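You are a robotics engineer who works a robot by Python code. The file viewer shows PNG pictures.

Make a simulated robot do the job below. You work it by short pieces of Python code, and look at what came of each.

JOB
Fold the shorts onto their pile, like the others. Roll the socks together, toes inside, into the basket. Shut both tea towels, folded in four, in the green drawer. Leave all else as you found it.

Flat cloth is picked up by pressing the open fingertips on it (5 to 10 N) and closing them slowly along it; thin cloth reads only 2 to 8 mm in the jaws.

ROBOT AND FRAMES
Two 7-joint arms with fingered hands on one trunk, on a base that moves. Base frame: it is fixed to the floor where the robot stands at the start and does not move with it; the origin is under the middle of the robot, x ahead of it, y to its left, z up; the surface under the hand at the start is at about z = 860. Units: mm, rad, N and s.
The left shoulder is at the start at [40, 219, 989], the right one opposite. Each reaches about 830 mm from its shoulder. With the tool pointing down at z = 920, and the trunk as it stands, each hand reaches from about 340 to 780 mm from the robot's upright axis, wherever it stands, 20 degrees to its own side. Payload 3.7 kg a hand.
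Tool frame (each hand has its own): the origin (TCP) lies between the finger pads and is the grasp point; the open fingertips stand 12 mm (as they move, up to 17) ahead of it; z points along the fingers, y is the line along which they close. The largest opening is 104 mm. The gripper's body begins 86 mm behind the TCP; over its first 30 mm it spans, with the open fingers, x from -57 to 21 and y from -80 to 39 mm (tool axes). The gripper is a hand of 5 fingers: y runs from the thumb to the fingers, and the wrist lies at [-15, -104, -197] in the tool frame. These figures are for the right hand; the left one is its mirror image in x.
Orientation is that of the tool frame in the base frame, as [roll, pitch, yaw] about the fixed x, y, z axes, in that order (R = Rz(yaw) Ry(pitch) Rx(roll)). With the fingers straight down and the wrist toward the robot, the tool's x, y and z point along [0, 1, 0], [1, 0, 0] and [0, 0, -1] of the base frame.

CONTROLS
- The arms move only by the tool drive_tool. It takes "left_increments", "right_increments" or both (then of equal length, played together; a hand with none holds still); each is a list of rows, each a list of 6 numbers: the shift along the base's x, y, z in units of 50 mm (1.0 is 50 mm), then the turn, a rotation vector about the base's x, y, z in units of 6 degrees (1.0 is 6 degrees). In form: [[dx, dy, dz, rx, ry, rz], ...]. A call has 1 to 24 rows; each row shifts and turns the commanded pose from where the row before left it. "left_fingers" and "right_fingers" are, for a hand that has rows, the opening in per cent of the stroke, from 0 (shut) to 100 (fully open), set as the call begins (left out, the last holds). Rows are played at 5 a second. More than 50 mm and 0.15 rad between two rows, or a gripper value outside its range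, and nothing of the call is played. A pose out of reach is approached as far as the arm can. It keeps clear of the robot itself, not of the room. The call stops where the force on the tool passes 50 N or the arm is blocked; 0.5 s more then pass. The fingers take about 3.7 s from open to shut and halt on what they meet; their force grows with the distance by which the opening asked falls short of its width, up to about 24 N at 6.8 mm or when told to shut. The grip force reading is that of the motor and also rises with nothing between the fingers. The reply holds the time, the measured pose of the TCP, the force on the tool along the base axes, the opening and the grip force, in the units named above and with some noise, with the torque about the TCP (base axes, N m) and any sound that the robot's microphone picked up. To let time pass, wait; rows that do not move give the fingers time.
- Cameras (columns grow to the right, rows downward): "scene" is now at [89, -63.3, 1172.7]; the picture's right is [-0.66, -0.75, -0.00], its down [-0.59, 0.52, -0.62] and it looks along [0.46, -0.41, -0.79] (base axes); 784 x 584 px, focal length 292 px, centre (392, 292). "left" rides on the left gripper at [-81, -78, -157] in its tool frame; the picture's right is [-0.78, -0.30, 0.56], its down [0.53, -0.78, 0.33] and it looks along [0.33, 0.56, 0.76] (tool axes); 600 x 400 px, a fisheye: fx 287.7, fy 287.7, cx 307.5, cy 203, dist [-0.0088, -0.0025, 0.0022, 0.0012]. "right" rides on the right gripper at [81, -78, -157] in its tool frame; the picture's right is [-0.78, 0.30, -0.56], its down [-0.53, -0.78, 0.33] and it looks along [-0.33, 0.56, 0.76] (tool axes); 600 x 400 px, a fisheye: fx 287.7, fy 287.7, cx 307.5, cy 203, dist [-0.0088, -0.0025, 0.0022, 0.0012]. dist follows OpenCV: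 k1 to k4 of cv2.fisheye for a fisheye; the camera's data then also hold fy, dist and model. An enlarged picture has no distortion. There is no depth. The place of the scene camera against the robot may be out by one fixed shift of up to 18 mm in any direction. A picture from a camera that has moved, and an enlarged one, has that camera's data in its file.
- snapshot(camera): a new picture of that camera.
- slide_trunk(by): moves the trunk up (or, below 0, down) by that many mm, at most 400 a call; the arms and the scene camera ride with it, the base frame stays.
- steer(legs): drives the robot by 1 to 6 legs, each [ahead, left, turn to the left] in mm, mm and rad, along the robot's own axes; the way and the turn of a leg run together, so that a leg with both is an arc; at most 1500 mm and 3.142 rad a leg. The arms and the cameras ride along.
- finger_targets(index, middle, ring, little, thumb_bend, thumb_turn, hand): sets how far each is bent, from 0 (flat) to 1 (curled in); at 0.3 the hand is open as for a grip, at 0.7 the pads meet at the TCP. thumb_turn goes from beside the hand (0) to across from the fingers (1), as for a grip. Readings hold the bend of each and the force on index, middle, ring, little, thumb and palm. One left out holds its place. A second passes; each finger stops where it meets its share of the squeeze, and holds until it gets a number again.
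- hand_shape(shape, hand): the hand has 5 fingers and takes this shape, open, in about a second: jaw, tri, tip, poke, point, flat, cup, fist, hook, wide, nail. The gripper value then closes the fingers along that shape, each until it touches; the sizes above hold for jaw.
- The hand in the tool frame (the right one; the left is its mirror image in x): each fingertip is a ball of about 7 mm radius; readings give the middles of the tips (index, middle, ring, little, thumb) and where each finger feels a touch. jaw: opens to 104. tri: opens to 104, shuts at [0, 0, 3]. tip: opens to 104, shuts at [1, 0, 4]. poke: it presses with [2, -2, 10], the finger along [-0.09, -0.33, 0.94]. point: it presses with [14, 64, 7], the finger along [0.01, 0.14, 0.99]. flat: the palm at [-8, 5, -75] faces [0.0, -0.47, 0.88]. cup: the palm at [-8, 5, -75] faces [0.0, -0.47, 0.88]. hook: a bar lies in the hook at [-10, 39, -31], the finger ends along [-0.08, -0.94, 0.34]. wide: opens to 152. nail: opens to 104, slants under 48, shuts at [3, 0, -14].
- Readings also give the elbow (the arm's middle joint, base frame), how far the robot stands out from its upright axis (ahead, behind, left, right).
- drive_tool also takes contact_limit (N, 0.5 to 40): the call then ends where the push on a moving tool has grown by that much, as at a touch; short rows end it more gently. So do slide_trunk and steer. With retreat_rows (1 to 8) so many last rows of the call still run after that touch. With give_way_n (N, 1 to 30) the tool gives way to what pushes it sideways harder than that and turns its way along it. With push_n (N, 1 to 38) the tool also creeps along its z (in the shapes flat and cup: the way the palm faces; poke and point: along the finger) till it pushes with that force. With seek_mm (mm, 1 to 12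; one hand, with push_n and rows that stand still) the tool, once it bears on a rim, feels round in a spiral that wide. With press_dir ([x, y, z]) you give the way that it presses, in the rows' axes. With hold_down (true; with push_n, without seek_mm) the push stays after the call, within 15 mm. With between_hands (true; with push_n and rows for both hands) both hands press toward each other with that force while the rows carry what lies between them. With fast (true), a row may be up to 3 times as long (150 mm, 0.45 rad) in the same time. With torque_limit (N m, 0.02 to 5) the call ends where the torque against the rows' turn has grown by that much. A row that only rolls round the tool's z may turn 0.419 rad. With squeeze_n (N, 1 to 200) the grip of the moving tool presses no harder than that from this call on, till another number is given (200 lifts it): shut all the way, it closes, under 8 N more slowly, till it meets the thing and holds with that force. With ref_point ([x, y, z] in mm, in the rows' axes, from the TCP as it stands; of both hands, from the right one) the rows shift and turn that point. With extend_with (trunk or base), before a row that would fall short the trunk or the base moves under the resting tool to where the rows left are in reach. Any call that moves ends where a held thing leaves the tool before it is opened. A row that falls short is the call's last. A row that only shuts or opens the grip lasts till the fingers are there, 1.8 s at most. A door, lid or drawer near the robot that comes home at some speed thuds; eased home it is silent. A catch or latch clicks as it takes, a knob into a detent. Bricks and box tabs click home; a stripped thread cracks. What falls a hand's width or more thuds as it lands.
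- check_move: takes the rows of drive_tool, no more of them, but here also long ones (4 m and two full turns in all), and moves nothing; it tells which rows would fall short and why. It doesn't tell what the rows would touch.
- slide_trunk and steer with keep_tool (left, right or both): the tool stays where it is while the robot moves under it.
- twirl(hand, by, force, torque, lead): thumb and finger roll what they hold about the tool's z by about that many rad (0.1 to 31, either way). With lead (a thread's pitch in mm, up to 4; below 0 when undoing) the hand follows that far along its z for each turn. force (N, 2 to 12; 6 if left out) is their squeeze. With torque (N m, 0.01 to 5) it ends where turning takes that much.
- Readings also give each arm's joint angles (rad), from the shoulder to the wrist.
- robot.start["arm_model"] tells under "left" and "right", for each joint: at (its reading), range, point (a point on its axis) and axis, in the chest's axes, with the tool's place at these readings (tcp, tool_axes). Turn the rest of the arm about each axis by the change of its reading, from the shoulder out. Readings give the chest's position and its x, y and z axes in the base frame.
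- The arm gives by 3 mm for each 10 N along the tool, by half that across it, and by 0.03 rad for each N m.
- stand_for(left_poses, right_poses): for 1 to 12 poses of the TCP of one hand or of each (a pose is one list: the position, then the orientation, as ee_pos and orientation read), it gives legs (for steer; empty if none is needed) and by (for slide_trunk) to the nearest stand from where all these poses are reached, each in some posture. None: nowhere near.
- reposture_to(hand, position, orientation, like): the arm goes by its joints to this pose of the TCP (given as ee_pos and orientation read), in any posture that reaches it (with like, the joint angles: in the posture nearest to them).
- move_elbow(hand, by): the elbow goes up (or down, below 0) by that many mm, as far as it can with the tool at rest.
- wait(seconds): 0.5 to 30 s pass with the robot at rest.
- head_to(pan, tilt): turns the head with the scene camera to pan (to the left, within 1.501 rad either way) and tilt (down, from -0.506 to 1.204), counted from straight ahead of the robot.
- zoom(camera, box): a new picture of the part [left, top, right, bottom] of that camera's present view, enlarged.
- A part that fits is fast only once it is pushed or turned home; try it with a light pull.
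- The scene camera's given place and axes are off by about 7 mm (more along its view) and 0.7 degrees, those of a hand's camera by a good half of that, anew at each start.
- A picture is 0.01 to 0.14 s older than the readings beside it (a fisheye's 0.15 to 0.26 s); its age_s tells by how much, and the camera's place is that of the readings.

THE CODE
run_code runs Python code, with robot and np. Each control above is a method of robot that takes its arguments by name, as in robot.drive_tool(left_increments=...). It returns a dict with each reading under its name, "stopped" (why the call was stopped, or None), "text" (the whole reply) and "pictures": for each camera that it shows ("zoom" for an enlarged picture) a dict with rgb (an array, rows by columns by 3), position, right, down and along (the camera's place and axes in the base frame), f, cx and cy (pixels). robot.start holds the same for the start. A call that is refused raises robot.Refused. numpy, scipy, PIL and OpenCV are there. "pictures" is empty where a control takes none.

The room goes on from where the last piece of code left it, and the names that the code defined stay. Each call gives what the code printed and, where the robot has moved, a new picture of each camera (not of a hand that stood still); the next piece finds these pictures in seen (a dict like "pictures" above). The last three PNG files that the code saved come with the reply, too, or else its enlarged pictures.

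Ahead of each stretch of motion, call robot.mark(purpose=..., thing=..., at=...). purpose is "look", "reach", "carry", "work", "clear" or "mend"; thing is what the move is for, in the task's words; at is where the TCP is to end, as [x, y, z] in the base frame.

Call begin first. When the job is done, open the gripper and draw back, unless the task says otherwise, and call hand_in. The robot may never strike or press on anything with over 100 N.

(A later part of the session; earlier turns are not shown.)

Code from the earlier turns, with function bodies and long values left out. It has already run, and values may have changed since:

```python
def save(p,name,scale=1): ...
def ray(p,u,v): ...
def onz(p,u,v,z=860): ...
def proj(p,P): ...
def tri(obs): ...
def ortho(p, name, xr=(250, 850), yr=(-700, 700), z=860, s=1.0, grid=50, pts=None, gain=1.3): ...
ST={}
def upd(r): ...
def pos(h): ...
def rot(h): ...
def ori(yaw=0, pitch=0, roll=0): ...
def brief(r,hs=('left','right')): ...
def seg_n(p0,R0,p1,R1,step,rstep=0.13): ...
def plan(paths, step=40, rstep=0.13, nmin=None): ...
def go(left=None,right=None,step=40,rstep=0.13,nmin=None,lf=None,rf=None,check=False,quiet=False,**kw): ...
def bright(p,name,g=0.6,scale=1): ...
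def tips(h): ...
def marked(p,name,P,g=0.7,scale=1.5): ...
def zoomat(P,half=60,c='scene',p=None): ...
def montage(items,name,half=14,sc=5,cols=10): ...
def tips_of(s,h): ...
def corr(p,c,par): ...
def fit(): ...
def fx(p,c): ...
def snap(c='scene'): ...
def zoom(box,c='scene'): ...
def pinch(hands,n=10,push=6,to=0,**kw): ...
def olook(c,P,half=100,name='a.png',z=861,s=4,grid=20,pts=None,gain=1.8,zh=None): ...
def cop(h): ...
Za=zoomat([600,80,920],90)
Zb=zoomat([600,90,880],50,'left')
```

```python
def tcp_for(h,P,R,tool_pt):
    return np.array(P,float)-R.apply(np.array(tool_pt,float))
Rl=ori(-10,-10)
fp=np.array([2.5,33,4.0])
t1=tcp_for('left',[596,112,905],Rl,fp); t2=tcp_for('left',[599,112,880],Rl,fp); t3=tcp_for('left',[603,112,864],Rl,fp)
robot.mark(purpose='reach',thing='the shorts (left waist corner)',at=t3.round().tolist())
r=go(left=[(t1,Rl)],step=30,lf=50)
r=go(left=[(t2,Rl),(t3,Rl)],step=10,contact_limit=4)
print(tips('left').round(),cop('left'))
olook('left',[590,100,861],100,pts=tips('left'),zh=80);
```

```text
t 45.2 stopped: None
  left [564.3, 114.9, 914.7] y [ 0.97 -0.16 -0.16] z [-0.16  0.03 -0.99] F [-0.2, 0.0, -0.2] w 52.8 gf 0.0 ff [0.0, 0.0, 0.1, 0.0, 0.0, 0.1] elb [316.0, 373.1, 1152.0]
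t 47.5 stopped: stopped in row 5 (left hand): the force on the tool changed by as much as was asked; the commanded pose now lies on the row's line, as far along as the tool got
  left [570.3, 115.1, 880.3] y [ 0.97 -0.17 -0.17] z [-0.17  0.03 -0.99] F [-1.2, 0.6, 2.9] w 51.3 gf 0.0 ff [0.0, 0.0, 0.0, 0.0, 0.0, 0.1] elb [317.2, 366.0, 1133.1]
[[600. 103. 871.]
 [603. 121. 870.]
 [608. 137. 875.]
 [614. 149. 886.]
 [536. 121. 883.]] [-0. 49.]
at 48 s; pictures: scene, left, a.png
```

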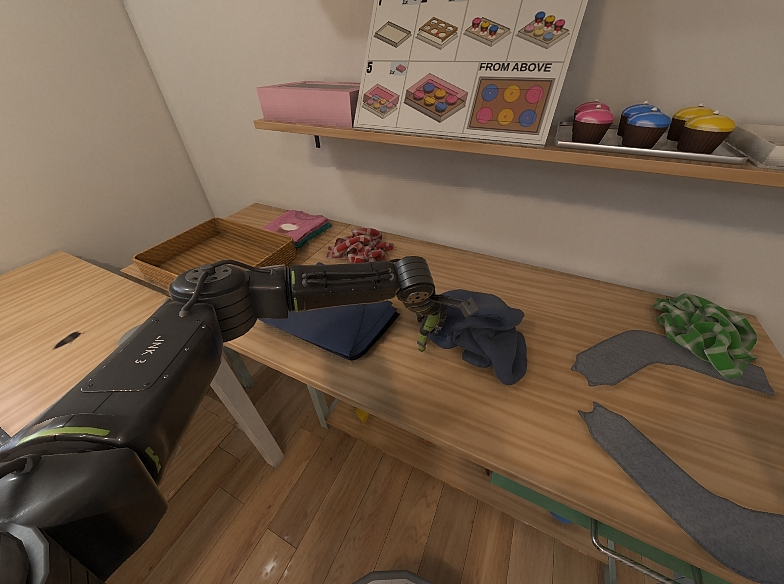

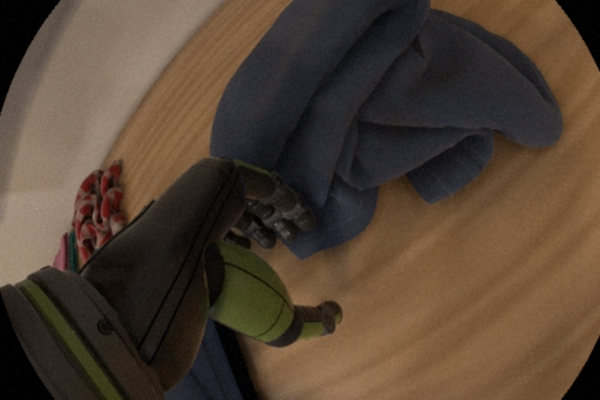

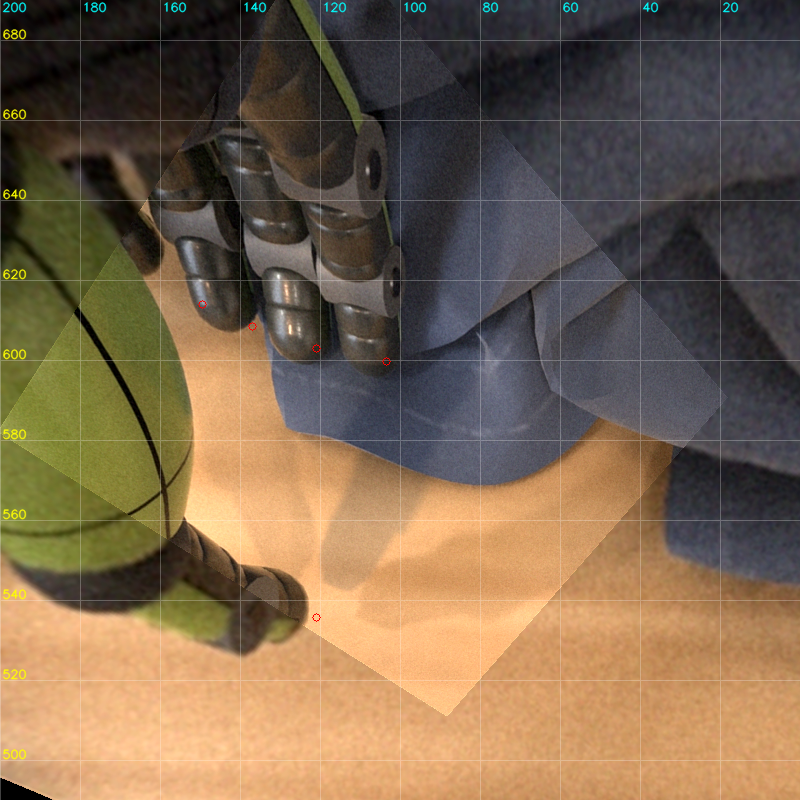

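```python
robot.mark(purpose='work',thing='the shorts (slide the waist corner out)',at=[470,150,878])
p0=pos('left')
r=go(left=[(p0+[-100,35,0],ori(-10,-8,-5))],step=12,push_n=6)
print(tips('left').round(),cop('left'))
olook('left',[540,80,861],160,pts=tips('left'),s=2.5,zh=120);
Za=zoomat([580,60,880],85); bright(Za,'b.png',scale=1.2)
```

```text
t 49.9 stopped: None
  left [469.5, 150.8, 878.4] y [ 0.97 -0.19 -0.14] z [-0.16 -0.06 -0.99] F [1.3, 0.0, 2.5] w 52.4 gf 0.0 ff [0.0, 0.1, 0.0, 0.0, 0.1, 0.1] elb [253.0, 447.1, 1126.9]
[[501. 139. 870.]
 [503. 155. 869.]
 [508. 172. 872.]
 [513. 186. 881.]
 [435. 157. 880.]] [ 3. 42.]
at 51 s; pictures: scene, left, a.png, b.png
```

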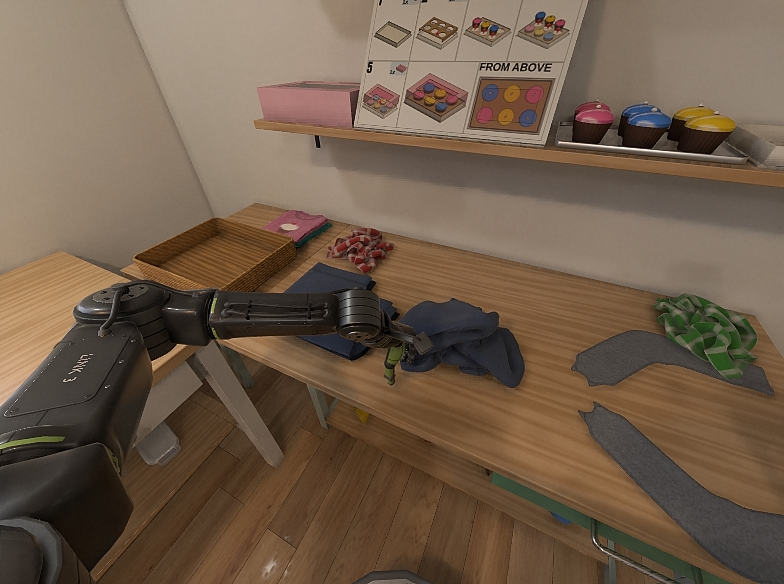

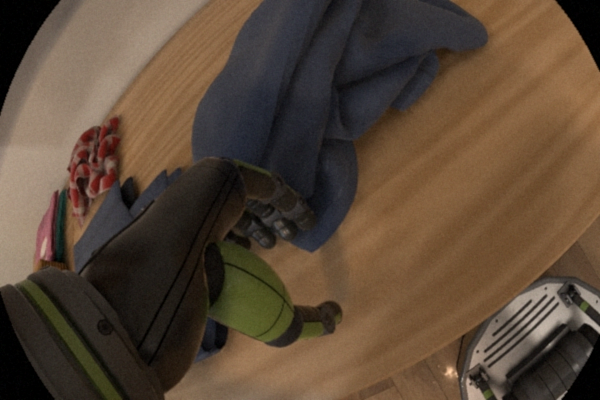

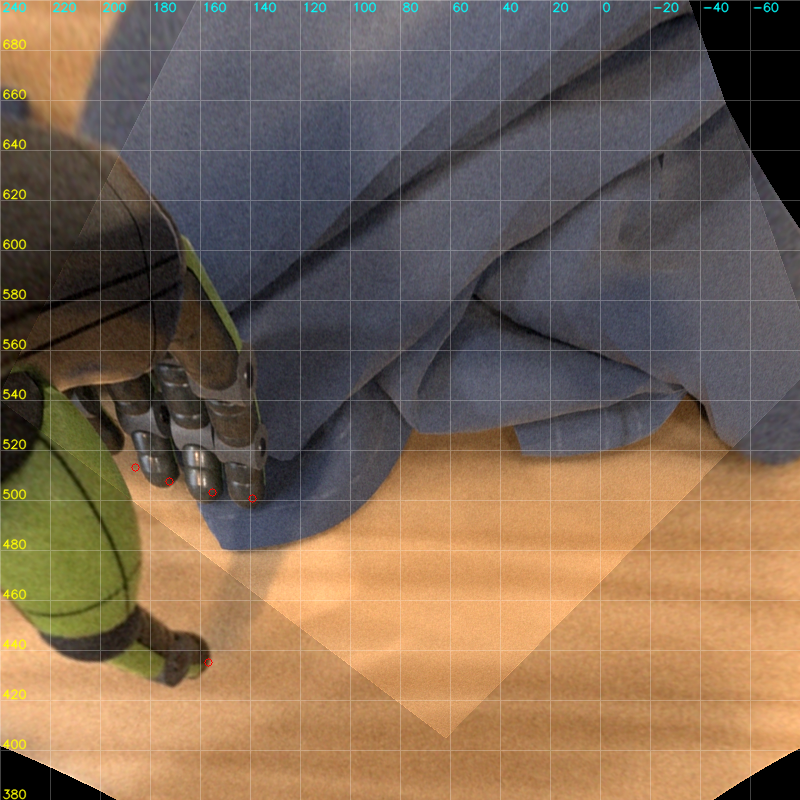

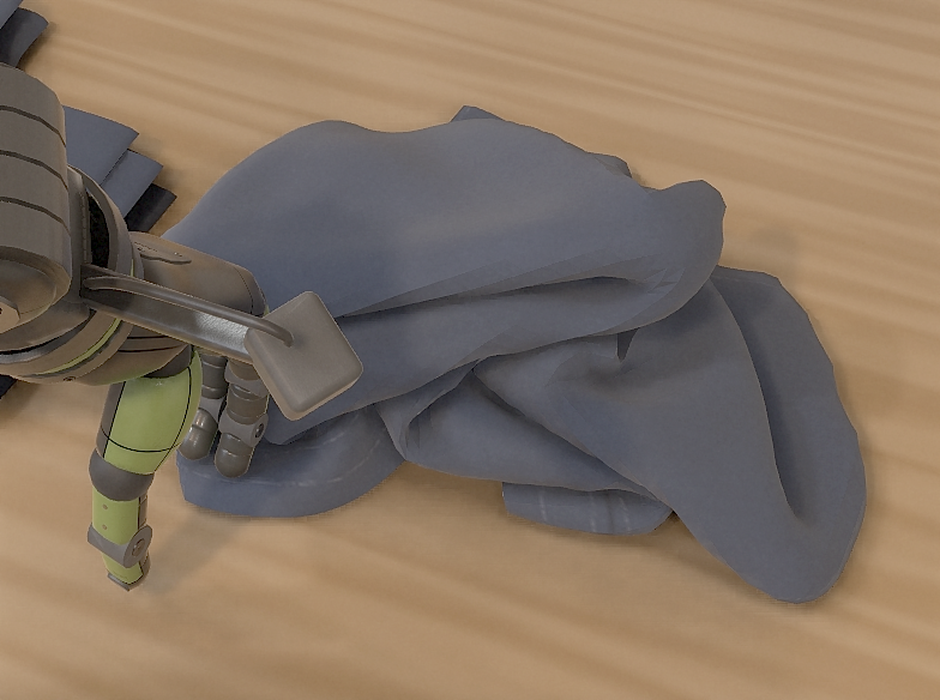

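```python
p=snap('scene')
ortho([p,zoomat([390,250,857],100,p=p),zoomat([350,-100,857],110,p=p)],'a.png',xr=(280,480),yr=(-350,450),s=2,z=857,gain=1.4,grid=20)
olook('left',[400,120,857],100,name='b.png',z=857)
for yaw in (-10,-30):
    go(left=[([358,190,878],ori(-10,-8)),([368,190,860],ori(yaw,50))],check=True)
```

```text
n 11 every row is in reach
left fingertips at the last pose, as now bent (base frame): [[391.0, 180.0, 882.0], [394.0, 196.0, 882.0], [395.0, 214.0, 885.0], [389.0, 229.0, 894.0], [349.0, 193.0, 831.0]]
n 12 every row is in reach
left fingertips at the last pose, as now bent (base frame): [[386.0, 173.0, 882.0], [395.0, 187.0, 882.0], [401.0, 203.0, 885.0], [401.0, 219.0, 893.0], [351.0, 200.0, 831.0]]
at 51 s; pictures: scene, a.png, b.png
```

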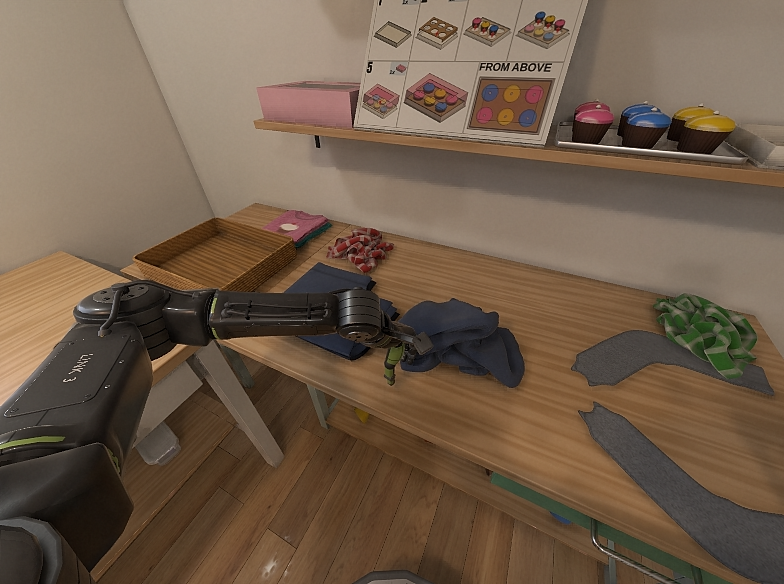

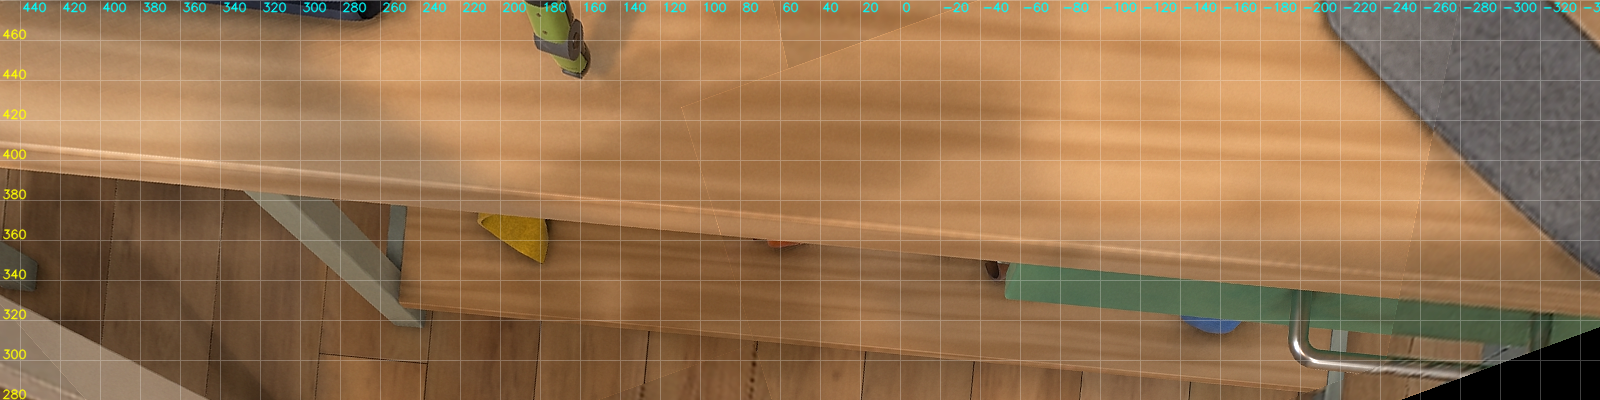

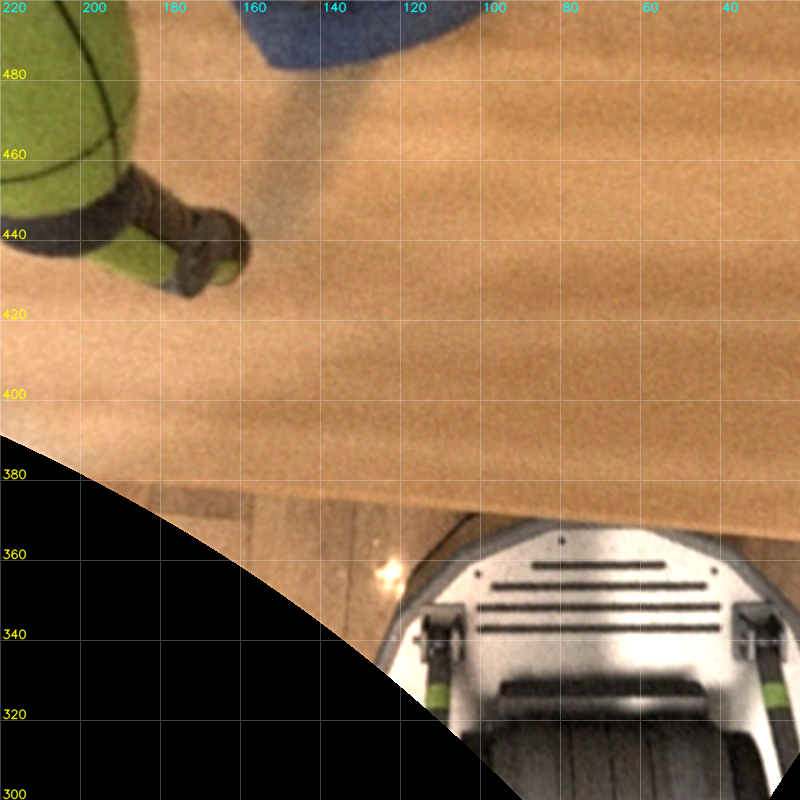

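```python
def edge(y): return 364+0.092*y
robot.mark(purpose='work',thing='the shorts (slide the waist corner over the edge)',at=[352,160,878])
p0=pos('left')
r=go(left=[(p0+[-118,8,-1],ori(-10,-6,-3))],step=14,push_n=6)
print(tips('left').round(),cop('left'))
olook('left',[420,100,861],130,pts=tips('left'),s=3,zh=120);
Za=zoomat([480,60,880],95); bright(Za,'b.png',scale=1.2)
```

```text
t 53.4 stopped: None
  left [350.8, 158.2, 873.4] y [ 0.98 -0.18 -0.1 ] z [-0.11 -0.03 -0.99] F [1.2, -0.5, 4.1] w 53.2 gf 0.1 ff [0.1, 4.2, 0.1, 0.1, 0.0, 0.0] elb [202.9, 482.0, 1114.0]
[[380. 146. 867.]
 [386. 163. 865.]
 [389. 180. 869.]
 [394. 193. 880.]
 [316. 164. 874.]] [ 4. 43.]
at 53 s; pictures: scene, left, a.png, b.png
```

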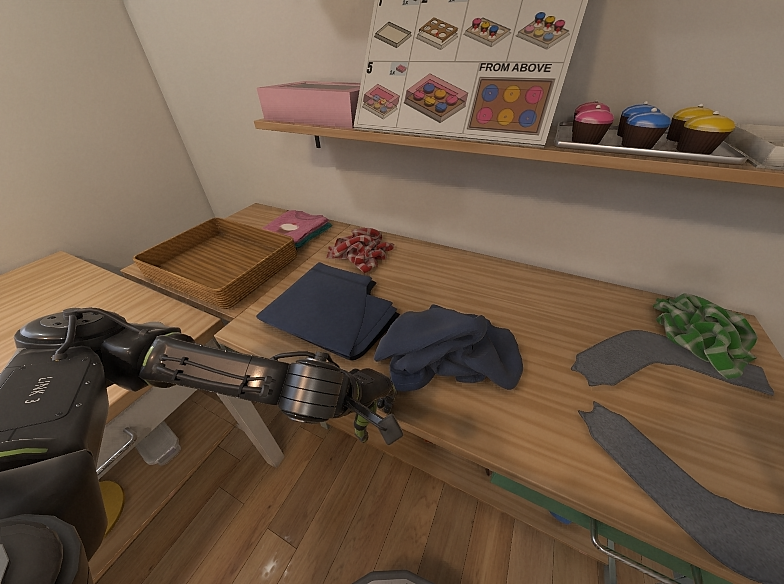

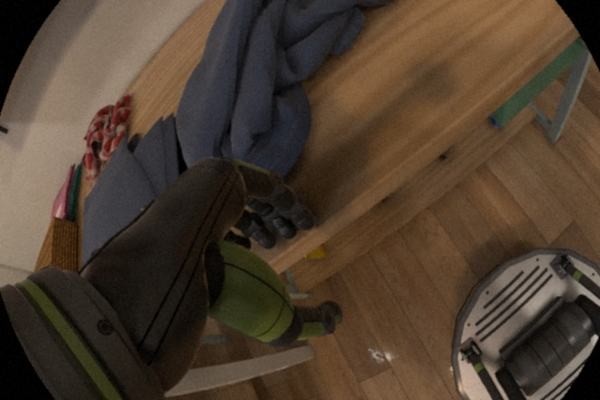

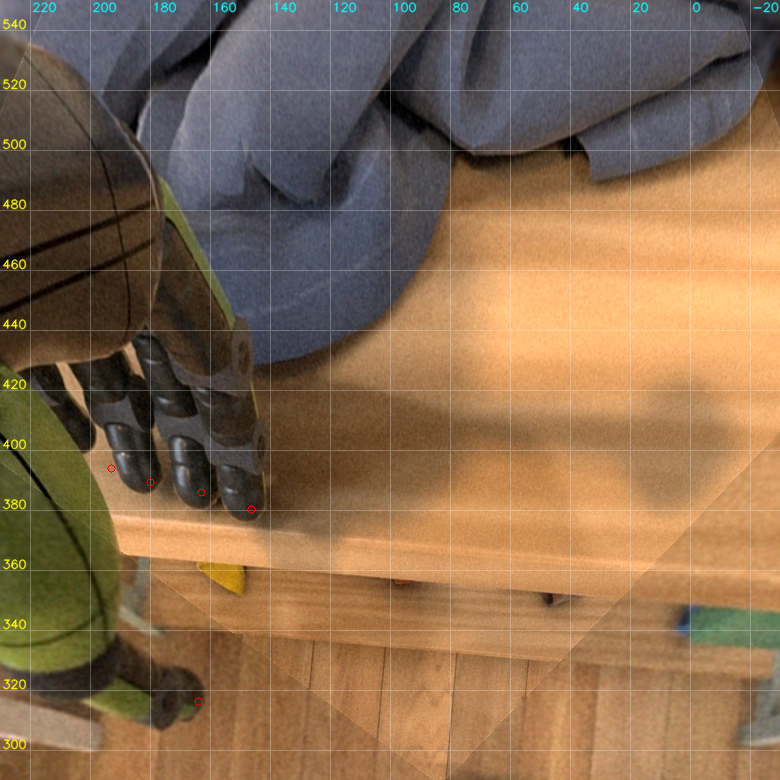

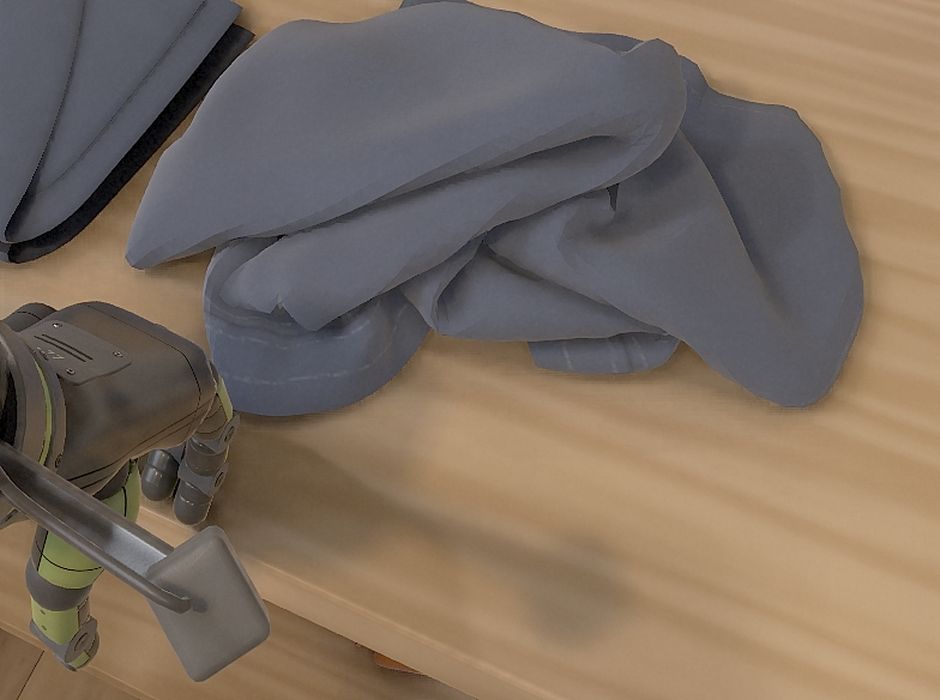

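```python
Rl=ori(-8,-4,-2)
t1=tcp_for('left',[400,152,895],Rl,fp); t2=tcp_for('left',[455,150,888],Rl,fp); t3=tcp_for('left',[467,150,876],Rl,fp); t4=tcp_for('left',[468,150,862],Rl,fp)
robot.mark(purpose='mend',thing='the shorts (left waist corner)',at=t4.round().tolist())
r=go(left=[(t1,Rl),(t2,Rl)],step=25,quiet=True)
r=go(left=[(t3,Rl),(t4,Rl)],step=10,contact_limit=7)
print(tips('left').round(),cop('left'))
olook('left',[440,130,861],100,pts=tips('left'),s=3,zh=100);
```

```text
t 56.8 stopped: stopped in row 4 (left hand): the force on the tool changed by as much as was asked; the commanded pose now lies on the row's line, as far along as the tool got
  left [434.6, 152.4, 876.9] y [ 0.99 -0.15 -0.06] z [-0.06 -0.03 -1.  ] F [-1.1, 0.5, 3.0] w 52.6 gf 0.0 ff [0.0, 0.0, 0.0, 0.1, 0.0, 0.0] elb [235.1, 459.0, 1114.1]
[[466. 141. 871.]
 [469. 158. 871.]
 [473. 175. 873.]
 [476. 189. 885.]
 [400. 157. 876.]] [-6. 42.]
at 57 s; pictures: scene, left, a.png
```

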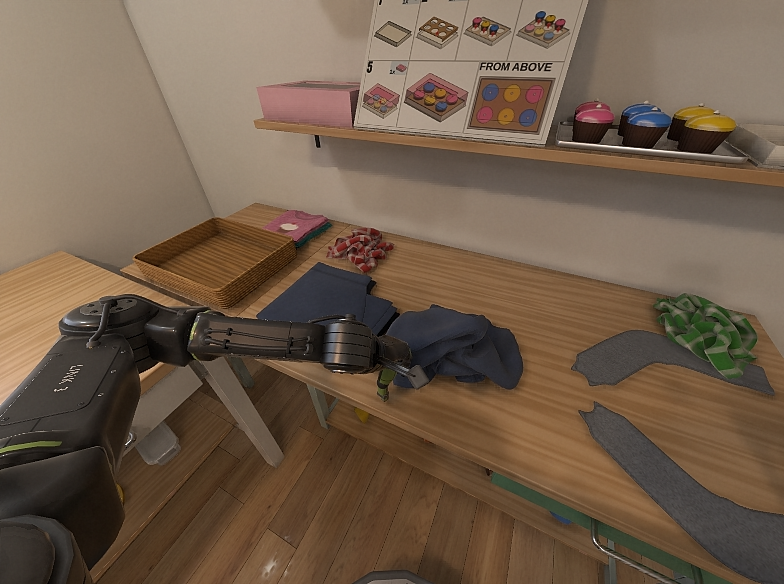

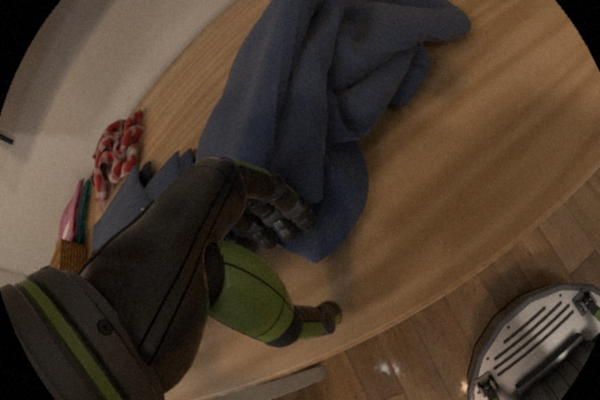

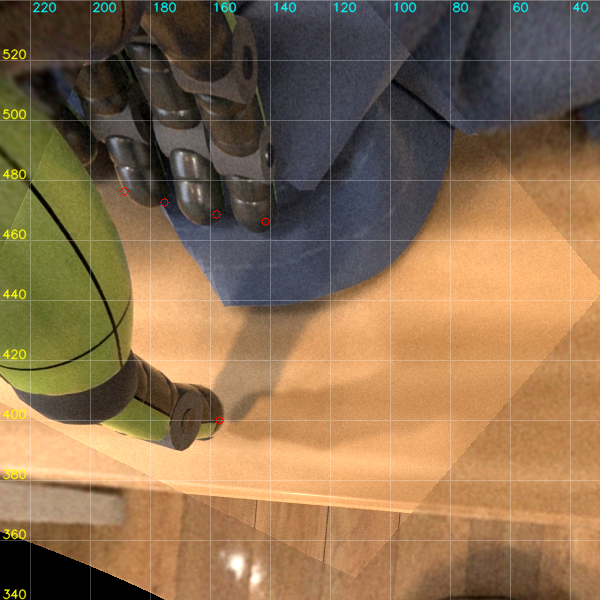

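```python
robot.mark(purpose='work',thing='the shorts (slide the waist corner over the edge)',at=[352,152,875])
p0=pos('left')
r=go(left=[(p0+[-1,0,-2],Rl),(p0+[-83,0,-2],Rl)],step=6,nmin=[3,1],push_n=11)
print(tips('left').round(),cop('left'))
olook('left',[410,130,861],100,pts=tips('left'),s=3,zh=100);
```

```text
t 60.7 stopped: None
  left [353.5, 151.9, 875.5] y [ 0.99 -0.14 -0.06] z [-0.06 -0.02 -1.  ] F [3.4, -0.2, 9.3] w 52.8 gf 0.0 ff [0.0, 0.1, 0.1, 0.0, 0.1, 0.1] elb [210.0, 473.9, 1103.1]
[[384. 142. 869.]
 [389. 158. 870.]
 [390. 175. 872.]
 [395. 188. 884.]
 [319. 156. 874.]] [-1. 37.]
at 61 s; pictures: scene, left, a.png
```

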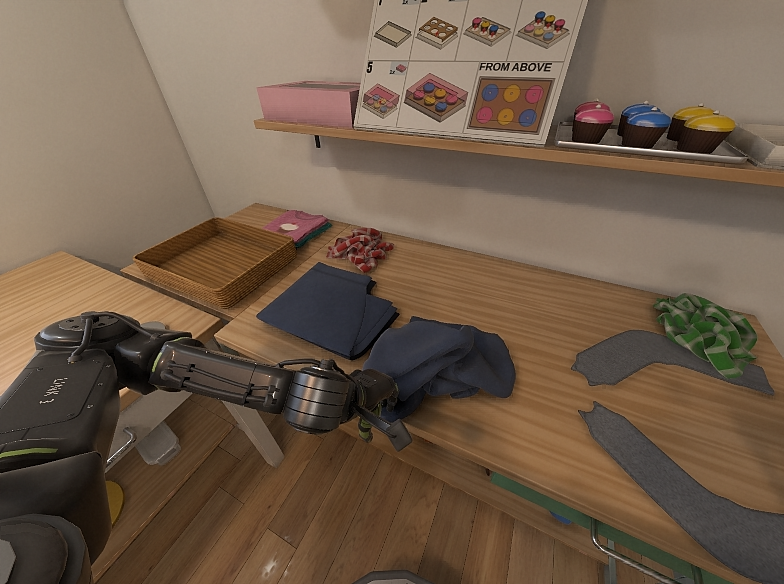

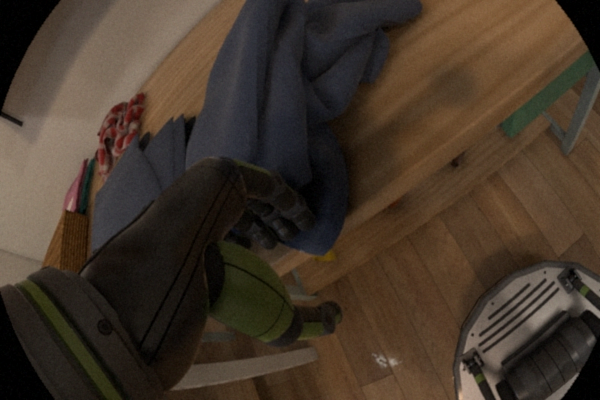

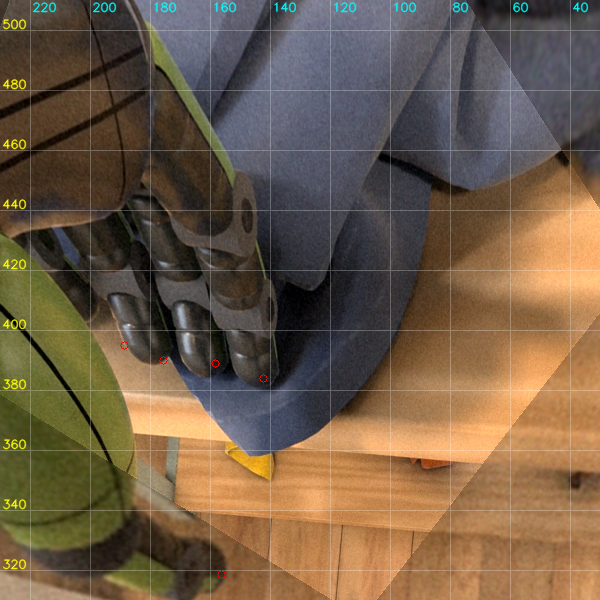

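```python
Rl=ori(-10,45)
fp2=np.array([2.5,40,4.0])
t1=tcp_for('left',[388,150,895],ori(-9,15),fp2); t2=tcp_for('left',[408,148,895],Rl,fp2); t3=tcp_for('left',[413,148,866],Rl,fp2)
robot.mark(purpose='work',thing='the shorts (slide the waist corner over the edge)',at=t3.round().tolist())
r=go(left=[(t1,ori(-9,15)),(t2,Rl)],step=25,lf=64)
r=go(left=[(t3,Rl)],step=10,contact_limit=6)
print(tips('left').round(),cop('left'))
Zb=zoomat(pos('left'),90,'left'); bright(Zb,'b.png')
Za=zoomat([400,130,860],60); bright(Za,'a.png')
```

```text
t 62.4 stopped: None
  left [349.6, 153.2, 876.0] y [ 0.98 -0.15  0.09] z [ 0.09 -0.03 -1.  ] F [0.1, 0.1, 0.2] w 68.9 gf 0.1 ff [0.0, 0.0, 0.1, 0.0, 0.0, 0.1] elb [195.1, 480.0, 1093.2]
t 64.8 stopped: None
  left [380.8, 150.7, 842.7] y [ 0.69 -0.13  0.71] z [ 0.7  -0.13 -0.7 ] F [-1.0, -0.3, 4.3] w 67.3 gf 0.0 ff [0.0, 0.1, 0.0, 0.0, 0.0, 0.0] elb [149.0, 471.0, 1025.8]
[[410. 140. 870.]
 [414. 157. 868.]
 [414. 173. 870.]
 [408. 189. 883.]
 [354. 157. 811.]] [16. -5.]
at 65 s; pictures: scene, left, b.png, a.png
```

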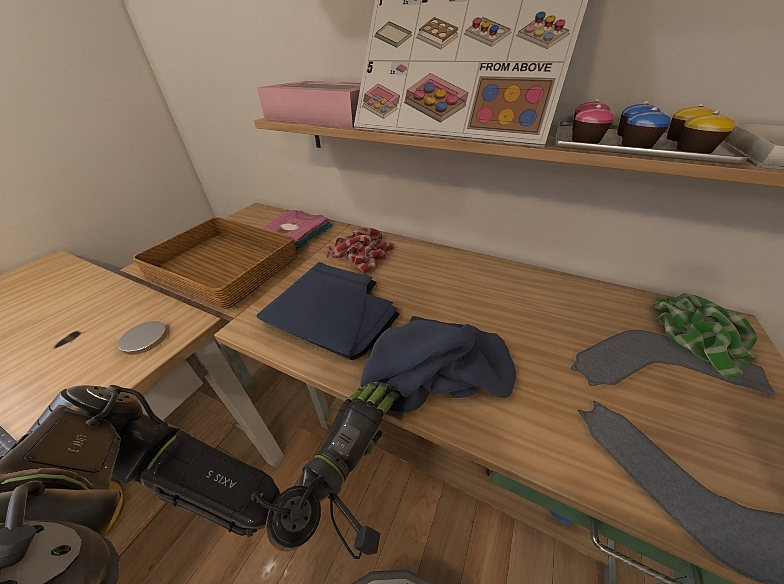

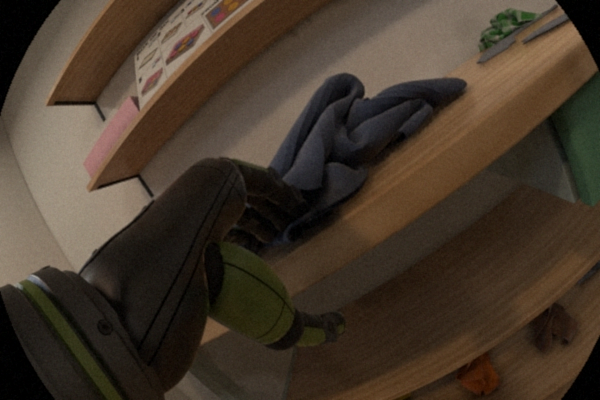

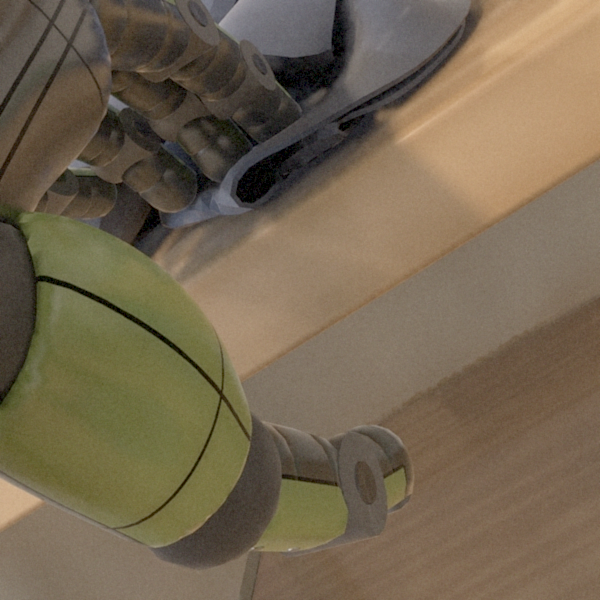

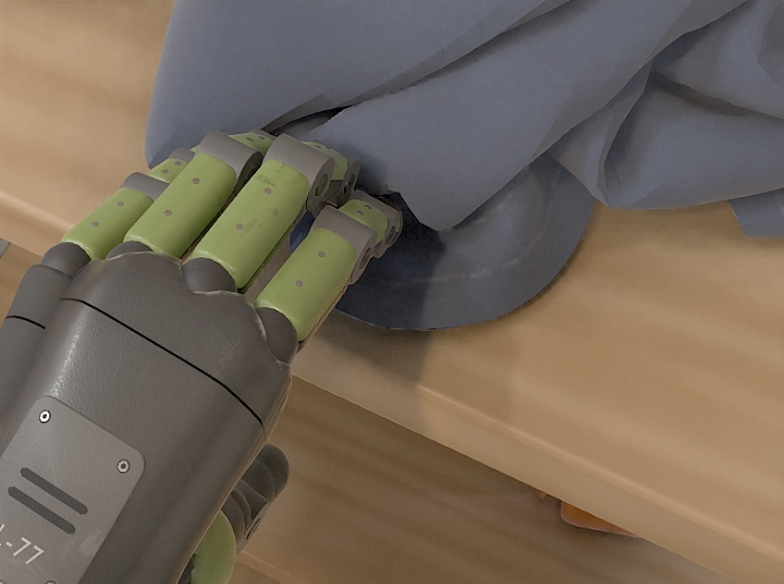

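```python
KNOWN=set(robot.start.keys())
def brief(r,hs=('left','right')):
    print('t',r.get('t'),'stopped:',r.get('stopped'))
    for h in hs:
        R_=rot(h).as_matrix()
        print(' ',h,ST[h+'_ee_pos'],'y',R_[:,1].round(2),'z',R_[:,2].round(2),'F',ST[h+'_ft_force'],'w',ST[h+'_grip_width'],'gf',ST[h+'_grip_force'],'ff',ST[h+'_finger forces'],'elb',ST[h+'_elbow'])
    for line in r['text'].split('\n'):
        k=line.split(':')[0]
        if k not in KNOWN and 'joints allow a turn' not in k: print('  >>',line)
print([k for k in ST if k not in KNOWN],[ST[k] for k in ST if k not in KNOWN])
p0=pos('left')
r=go(left=[(p0+[-1,0,-2],Rl),(p0+[-29,0,-2],Rl)],step=5,nmin=[2,1],push_n=9,press_dir=[0,0,-1])
print(tips('left').round(),ST['left_fingertips'])
Zb=zoomat(pos('left'),90,'left'); bright(Zb,'b.png')
Za=zoomat([380,130,860],60); marked(Za,'a.png',tips('left'),scale=1)
```

```text
["left joints allow a turn about the tool's z of", 'stopped in row 7 (left hand)', 'stopped in row 4 (left hand)', 'left_mean force', 'right_mean force', 'stopped in row 5 (left hand)', 'left_touch', 'left hand out of reach, approached as far as the arm can'] [[1.745, -2.443], "the force on the tool changed by as much as was asked; the commanded pose now lies on the row's line, as far along as the tool got", "the force on the tool changed by as much as was asked; the commanded pose now lies on the row's line, as far along as the tool got", [-0.16, -0.99, 7.5], [-0.18, -0.43, -0.14], "the force on the tool changed by as much as was asked; the commanded pose now lies on the row's line, as far along as the tool got", [None, [15.1, 33.5, 11.9], None, None, None], 'row 3 (row 3: joint 4 at its end (1 is at the shoulder); short by 5.0 mm and 0.105 rad)']
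t 67.3 stopped: None
  left [354.6, 150.1, 841.7] y [ 0.69 -0.12  0.72] z [ 0.71 -0.12 -0.7 ] F [3.9, -0.5, 9.9] w 68.4 gf 0.1 ff [0.0, 0.0, 0.1, 0.1, 0.0, 0.1] elb [137.0, 472.2, 1020.0]
[[385. 138. 869.]
 [388. 156. 867.]
 [388. 172. 871.]
 [382. 189. 882.]
 [328. 156. 810.]] [[-6.6, 41.4, 3.9], [11.7, 40.4, 4.7], [27.4, 40.9, 0.7], [42.8, 42.8, -13.4], [1.3, -42.0, 2.9]]
at 68 s; pictures: scene, left, b.png, a.png
```

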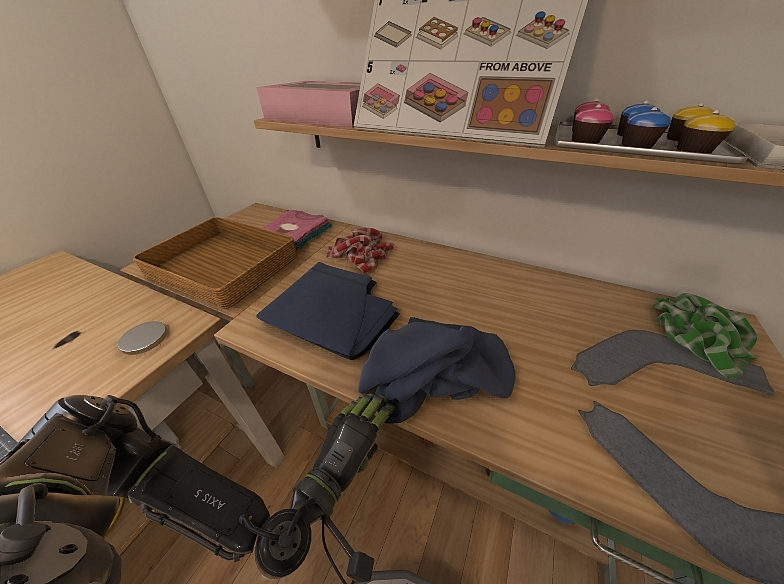

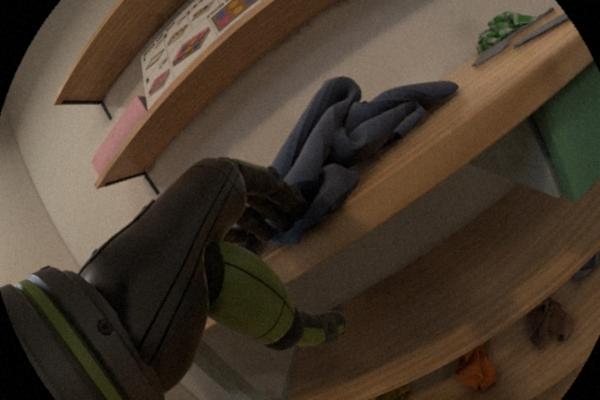

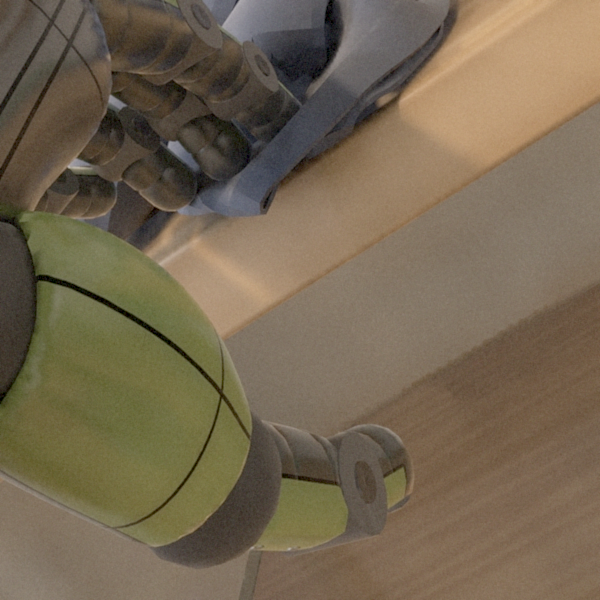

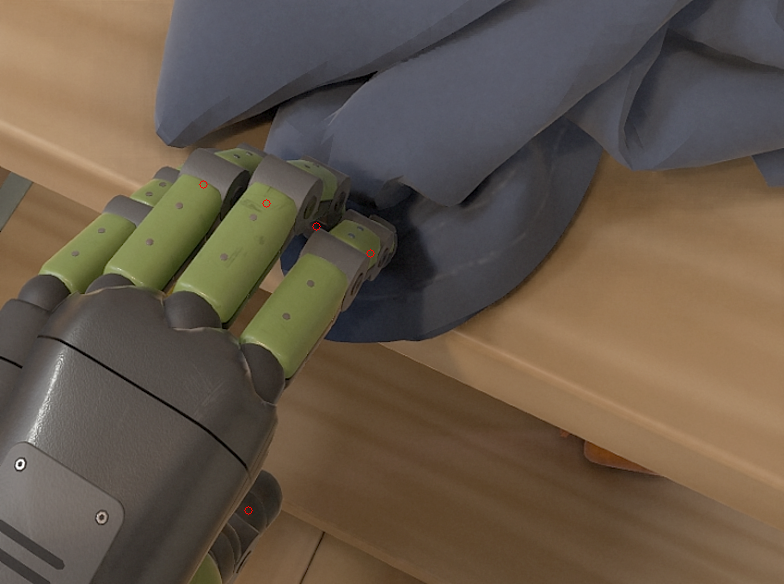

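```python
p0=pos('left')
r=go(left=[(p0+[0,0,17],Rl),(p0+[27,0,15],Rl)],step=14,quiet=True)
r=go(left=[(p0+[29,0,-4],Rl)],step=8,contact_limit=6)
p1=pos('left')
r=go(left=[(p1+[-1,0,-2],Rl),([p0[0]-1,p0[1],p1[2]-2],Rl)],step=5,nmin=[2,1],push_n=9,press_dir=[0,0,-1])
print(tips('left').round())
Zb=zoomat(pos('left'),90,'left'); bright(Zb,'b.png')
Za=zoomat([380,130,860],60); marked(Za,'a.png',tips('left'),scale=1)
```

```text
t 73.1 stopped: stopped in row 2 (left hand): the force on the tool changed by as much as was asked; the commanded pose now lies on the row's line, as far along as the tool got
  left [382.5, 150.6, 843.3] y [ 0.7  -0.12  0.71] z [ 0.7  -0.12 -0.71] F [0.4, -0.9, 3.8] w 68.2 gf 0.0 ff [0.0, 0.0, 0.1, 0.0, 0.0, 0.0] elb [144.9, 471.0, 1023.0]
  >> stopped in row 2 (left hand): the force on the tool changed by as much as was asked; the commanded pose now lies on the row's line, as far along as the tool got
t 75.2 stopped: None
  left [355.9, 149.1, 841.8] y [ 0.69 -0.12  0.71] z [ 0.7  -0.13 -0.7 ] F [4.0, -0.2, 10.3] w 68.4 gf 0.1 ff [0.0, 0.0, 0.1, 0.1, 0.0, 0.0] elb [132.1, 473.0, 1019.0]
[[387. 138. 869.]
 [389. 154. 869.]
 [390. 170. 870.]
 [384. 188. 882.]
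 [329. 155. 810.]]
at 76 s; pictures: scene, b.png, a.png
```

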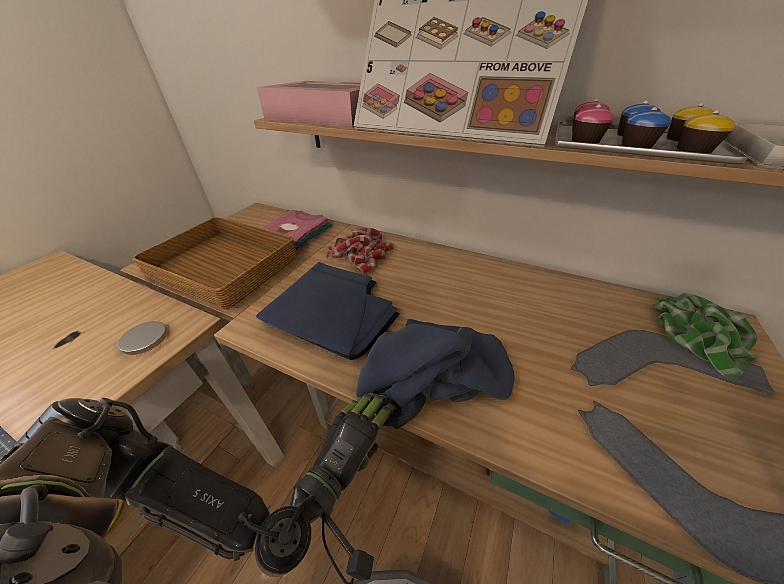

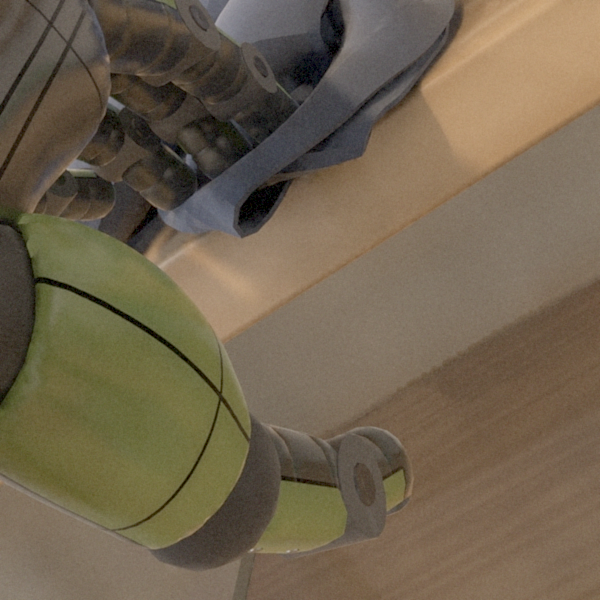

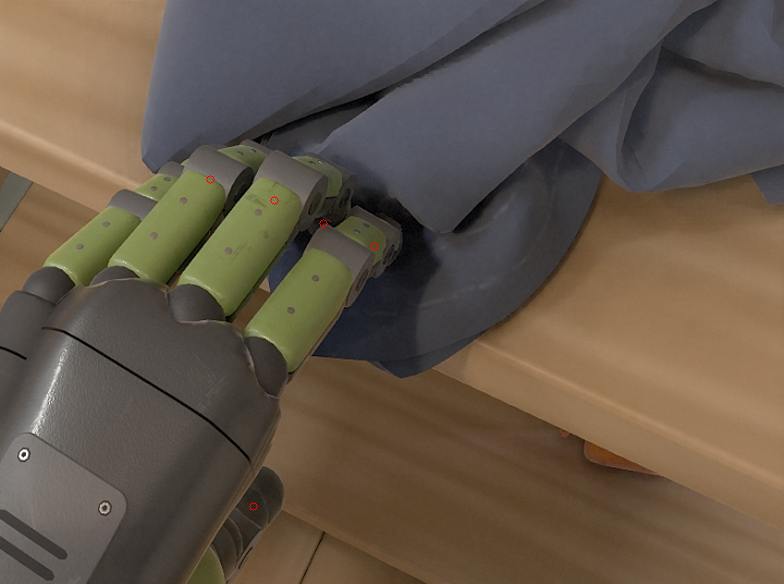

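```python
d=ray(Zb,243,235);o=Zb['position']
for x in (330,340,350,360,370): print(x,(o+d*(x-o[0])/d[0]).round())
print(tri([(Zb,364,156),(Za,402,377)]))
for u,v in [(315,357),(370,360),(270,275),(440,232)]: print(onz(Za,u,v,866).round())
```

```text
330 [330. 145. 862.]
340 [340. 148. 860.]
350 [350. 152. 857.]
360 [360. 155. 855.]
370 [370. 158. 852.]
(array([360.6, 121.2, 853.4]), array([1.1, 1.1]))
[352. 143. 866.]
[357. 128. 866.]
[370. 164. 866.]
[399. 122. 866.]
at 76 s; pictures: none, as the robot has not moved
```

```python
p0=pos('left')
r=go(left=[(p0+[-7,0,-2],Rl)],step=4,push_n=7,press_dir=[0,0,-1],quiet=True)
robot.mark(purpose='reach',thing='the shorts (left waist corner)',at=[359,143,860])
Rl=ori(-10,50)
r=go(left=[([352,146,852],Rl),([359,143,860],Rl),([359,143,860],Rl)],step=5,nmin=[2,4,8],lf=0)
print(tips('left').round(),ST['left_fingertips'],ST['left_bend'])
Zb=zoomat(pos('left'),70,'left'); bright(Zb,'b.png')
Za=zoomat([380,130,860],60); marked(Za,'a.png',tips('left'),scale=1)
```

```text
t 83.1 stopped: None
  left [356.7, 144.1, 855.3] y [ 0.65 -0.11  0.75] z [ 0.74 -0.13 -0.66] F [0.3, -0.2, 0.9] w 29.0 gf 0.1 ff [0.1, 0.0, 0.0, 0.0, 0.1, 0.1] elb [131.0, 469.9, 1014.1]
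  >> left_mean force: [0.36, -0.09, 1.15]
  >> right_mean force: [-0.06, -0.39, -0.06]
[[384. 133. 883.]
 [387. 150. 882.]
 [361. 172. 855.]
 [357. 187. 864.]
 [357. 144. 852.]] [[-5.7, 39.9, 3.9], [10.9, 39.4, 4.0], [28.6, -0.1, -0.2], [41.9, 2.1, -11.4], [0.1, -1.9, 2.4]] [0.46, 0.45, 0.72, 0.72, 0.72, 1.0]
at 84 s; pictures: scene, left, b.png, a.png
```

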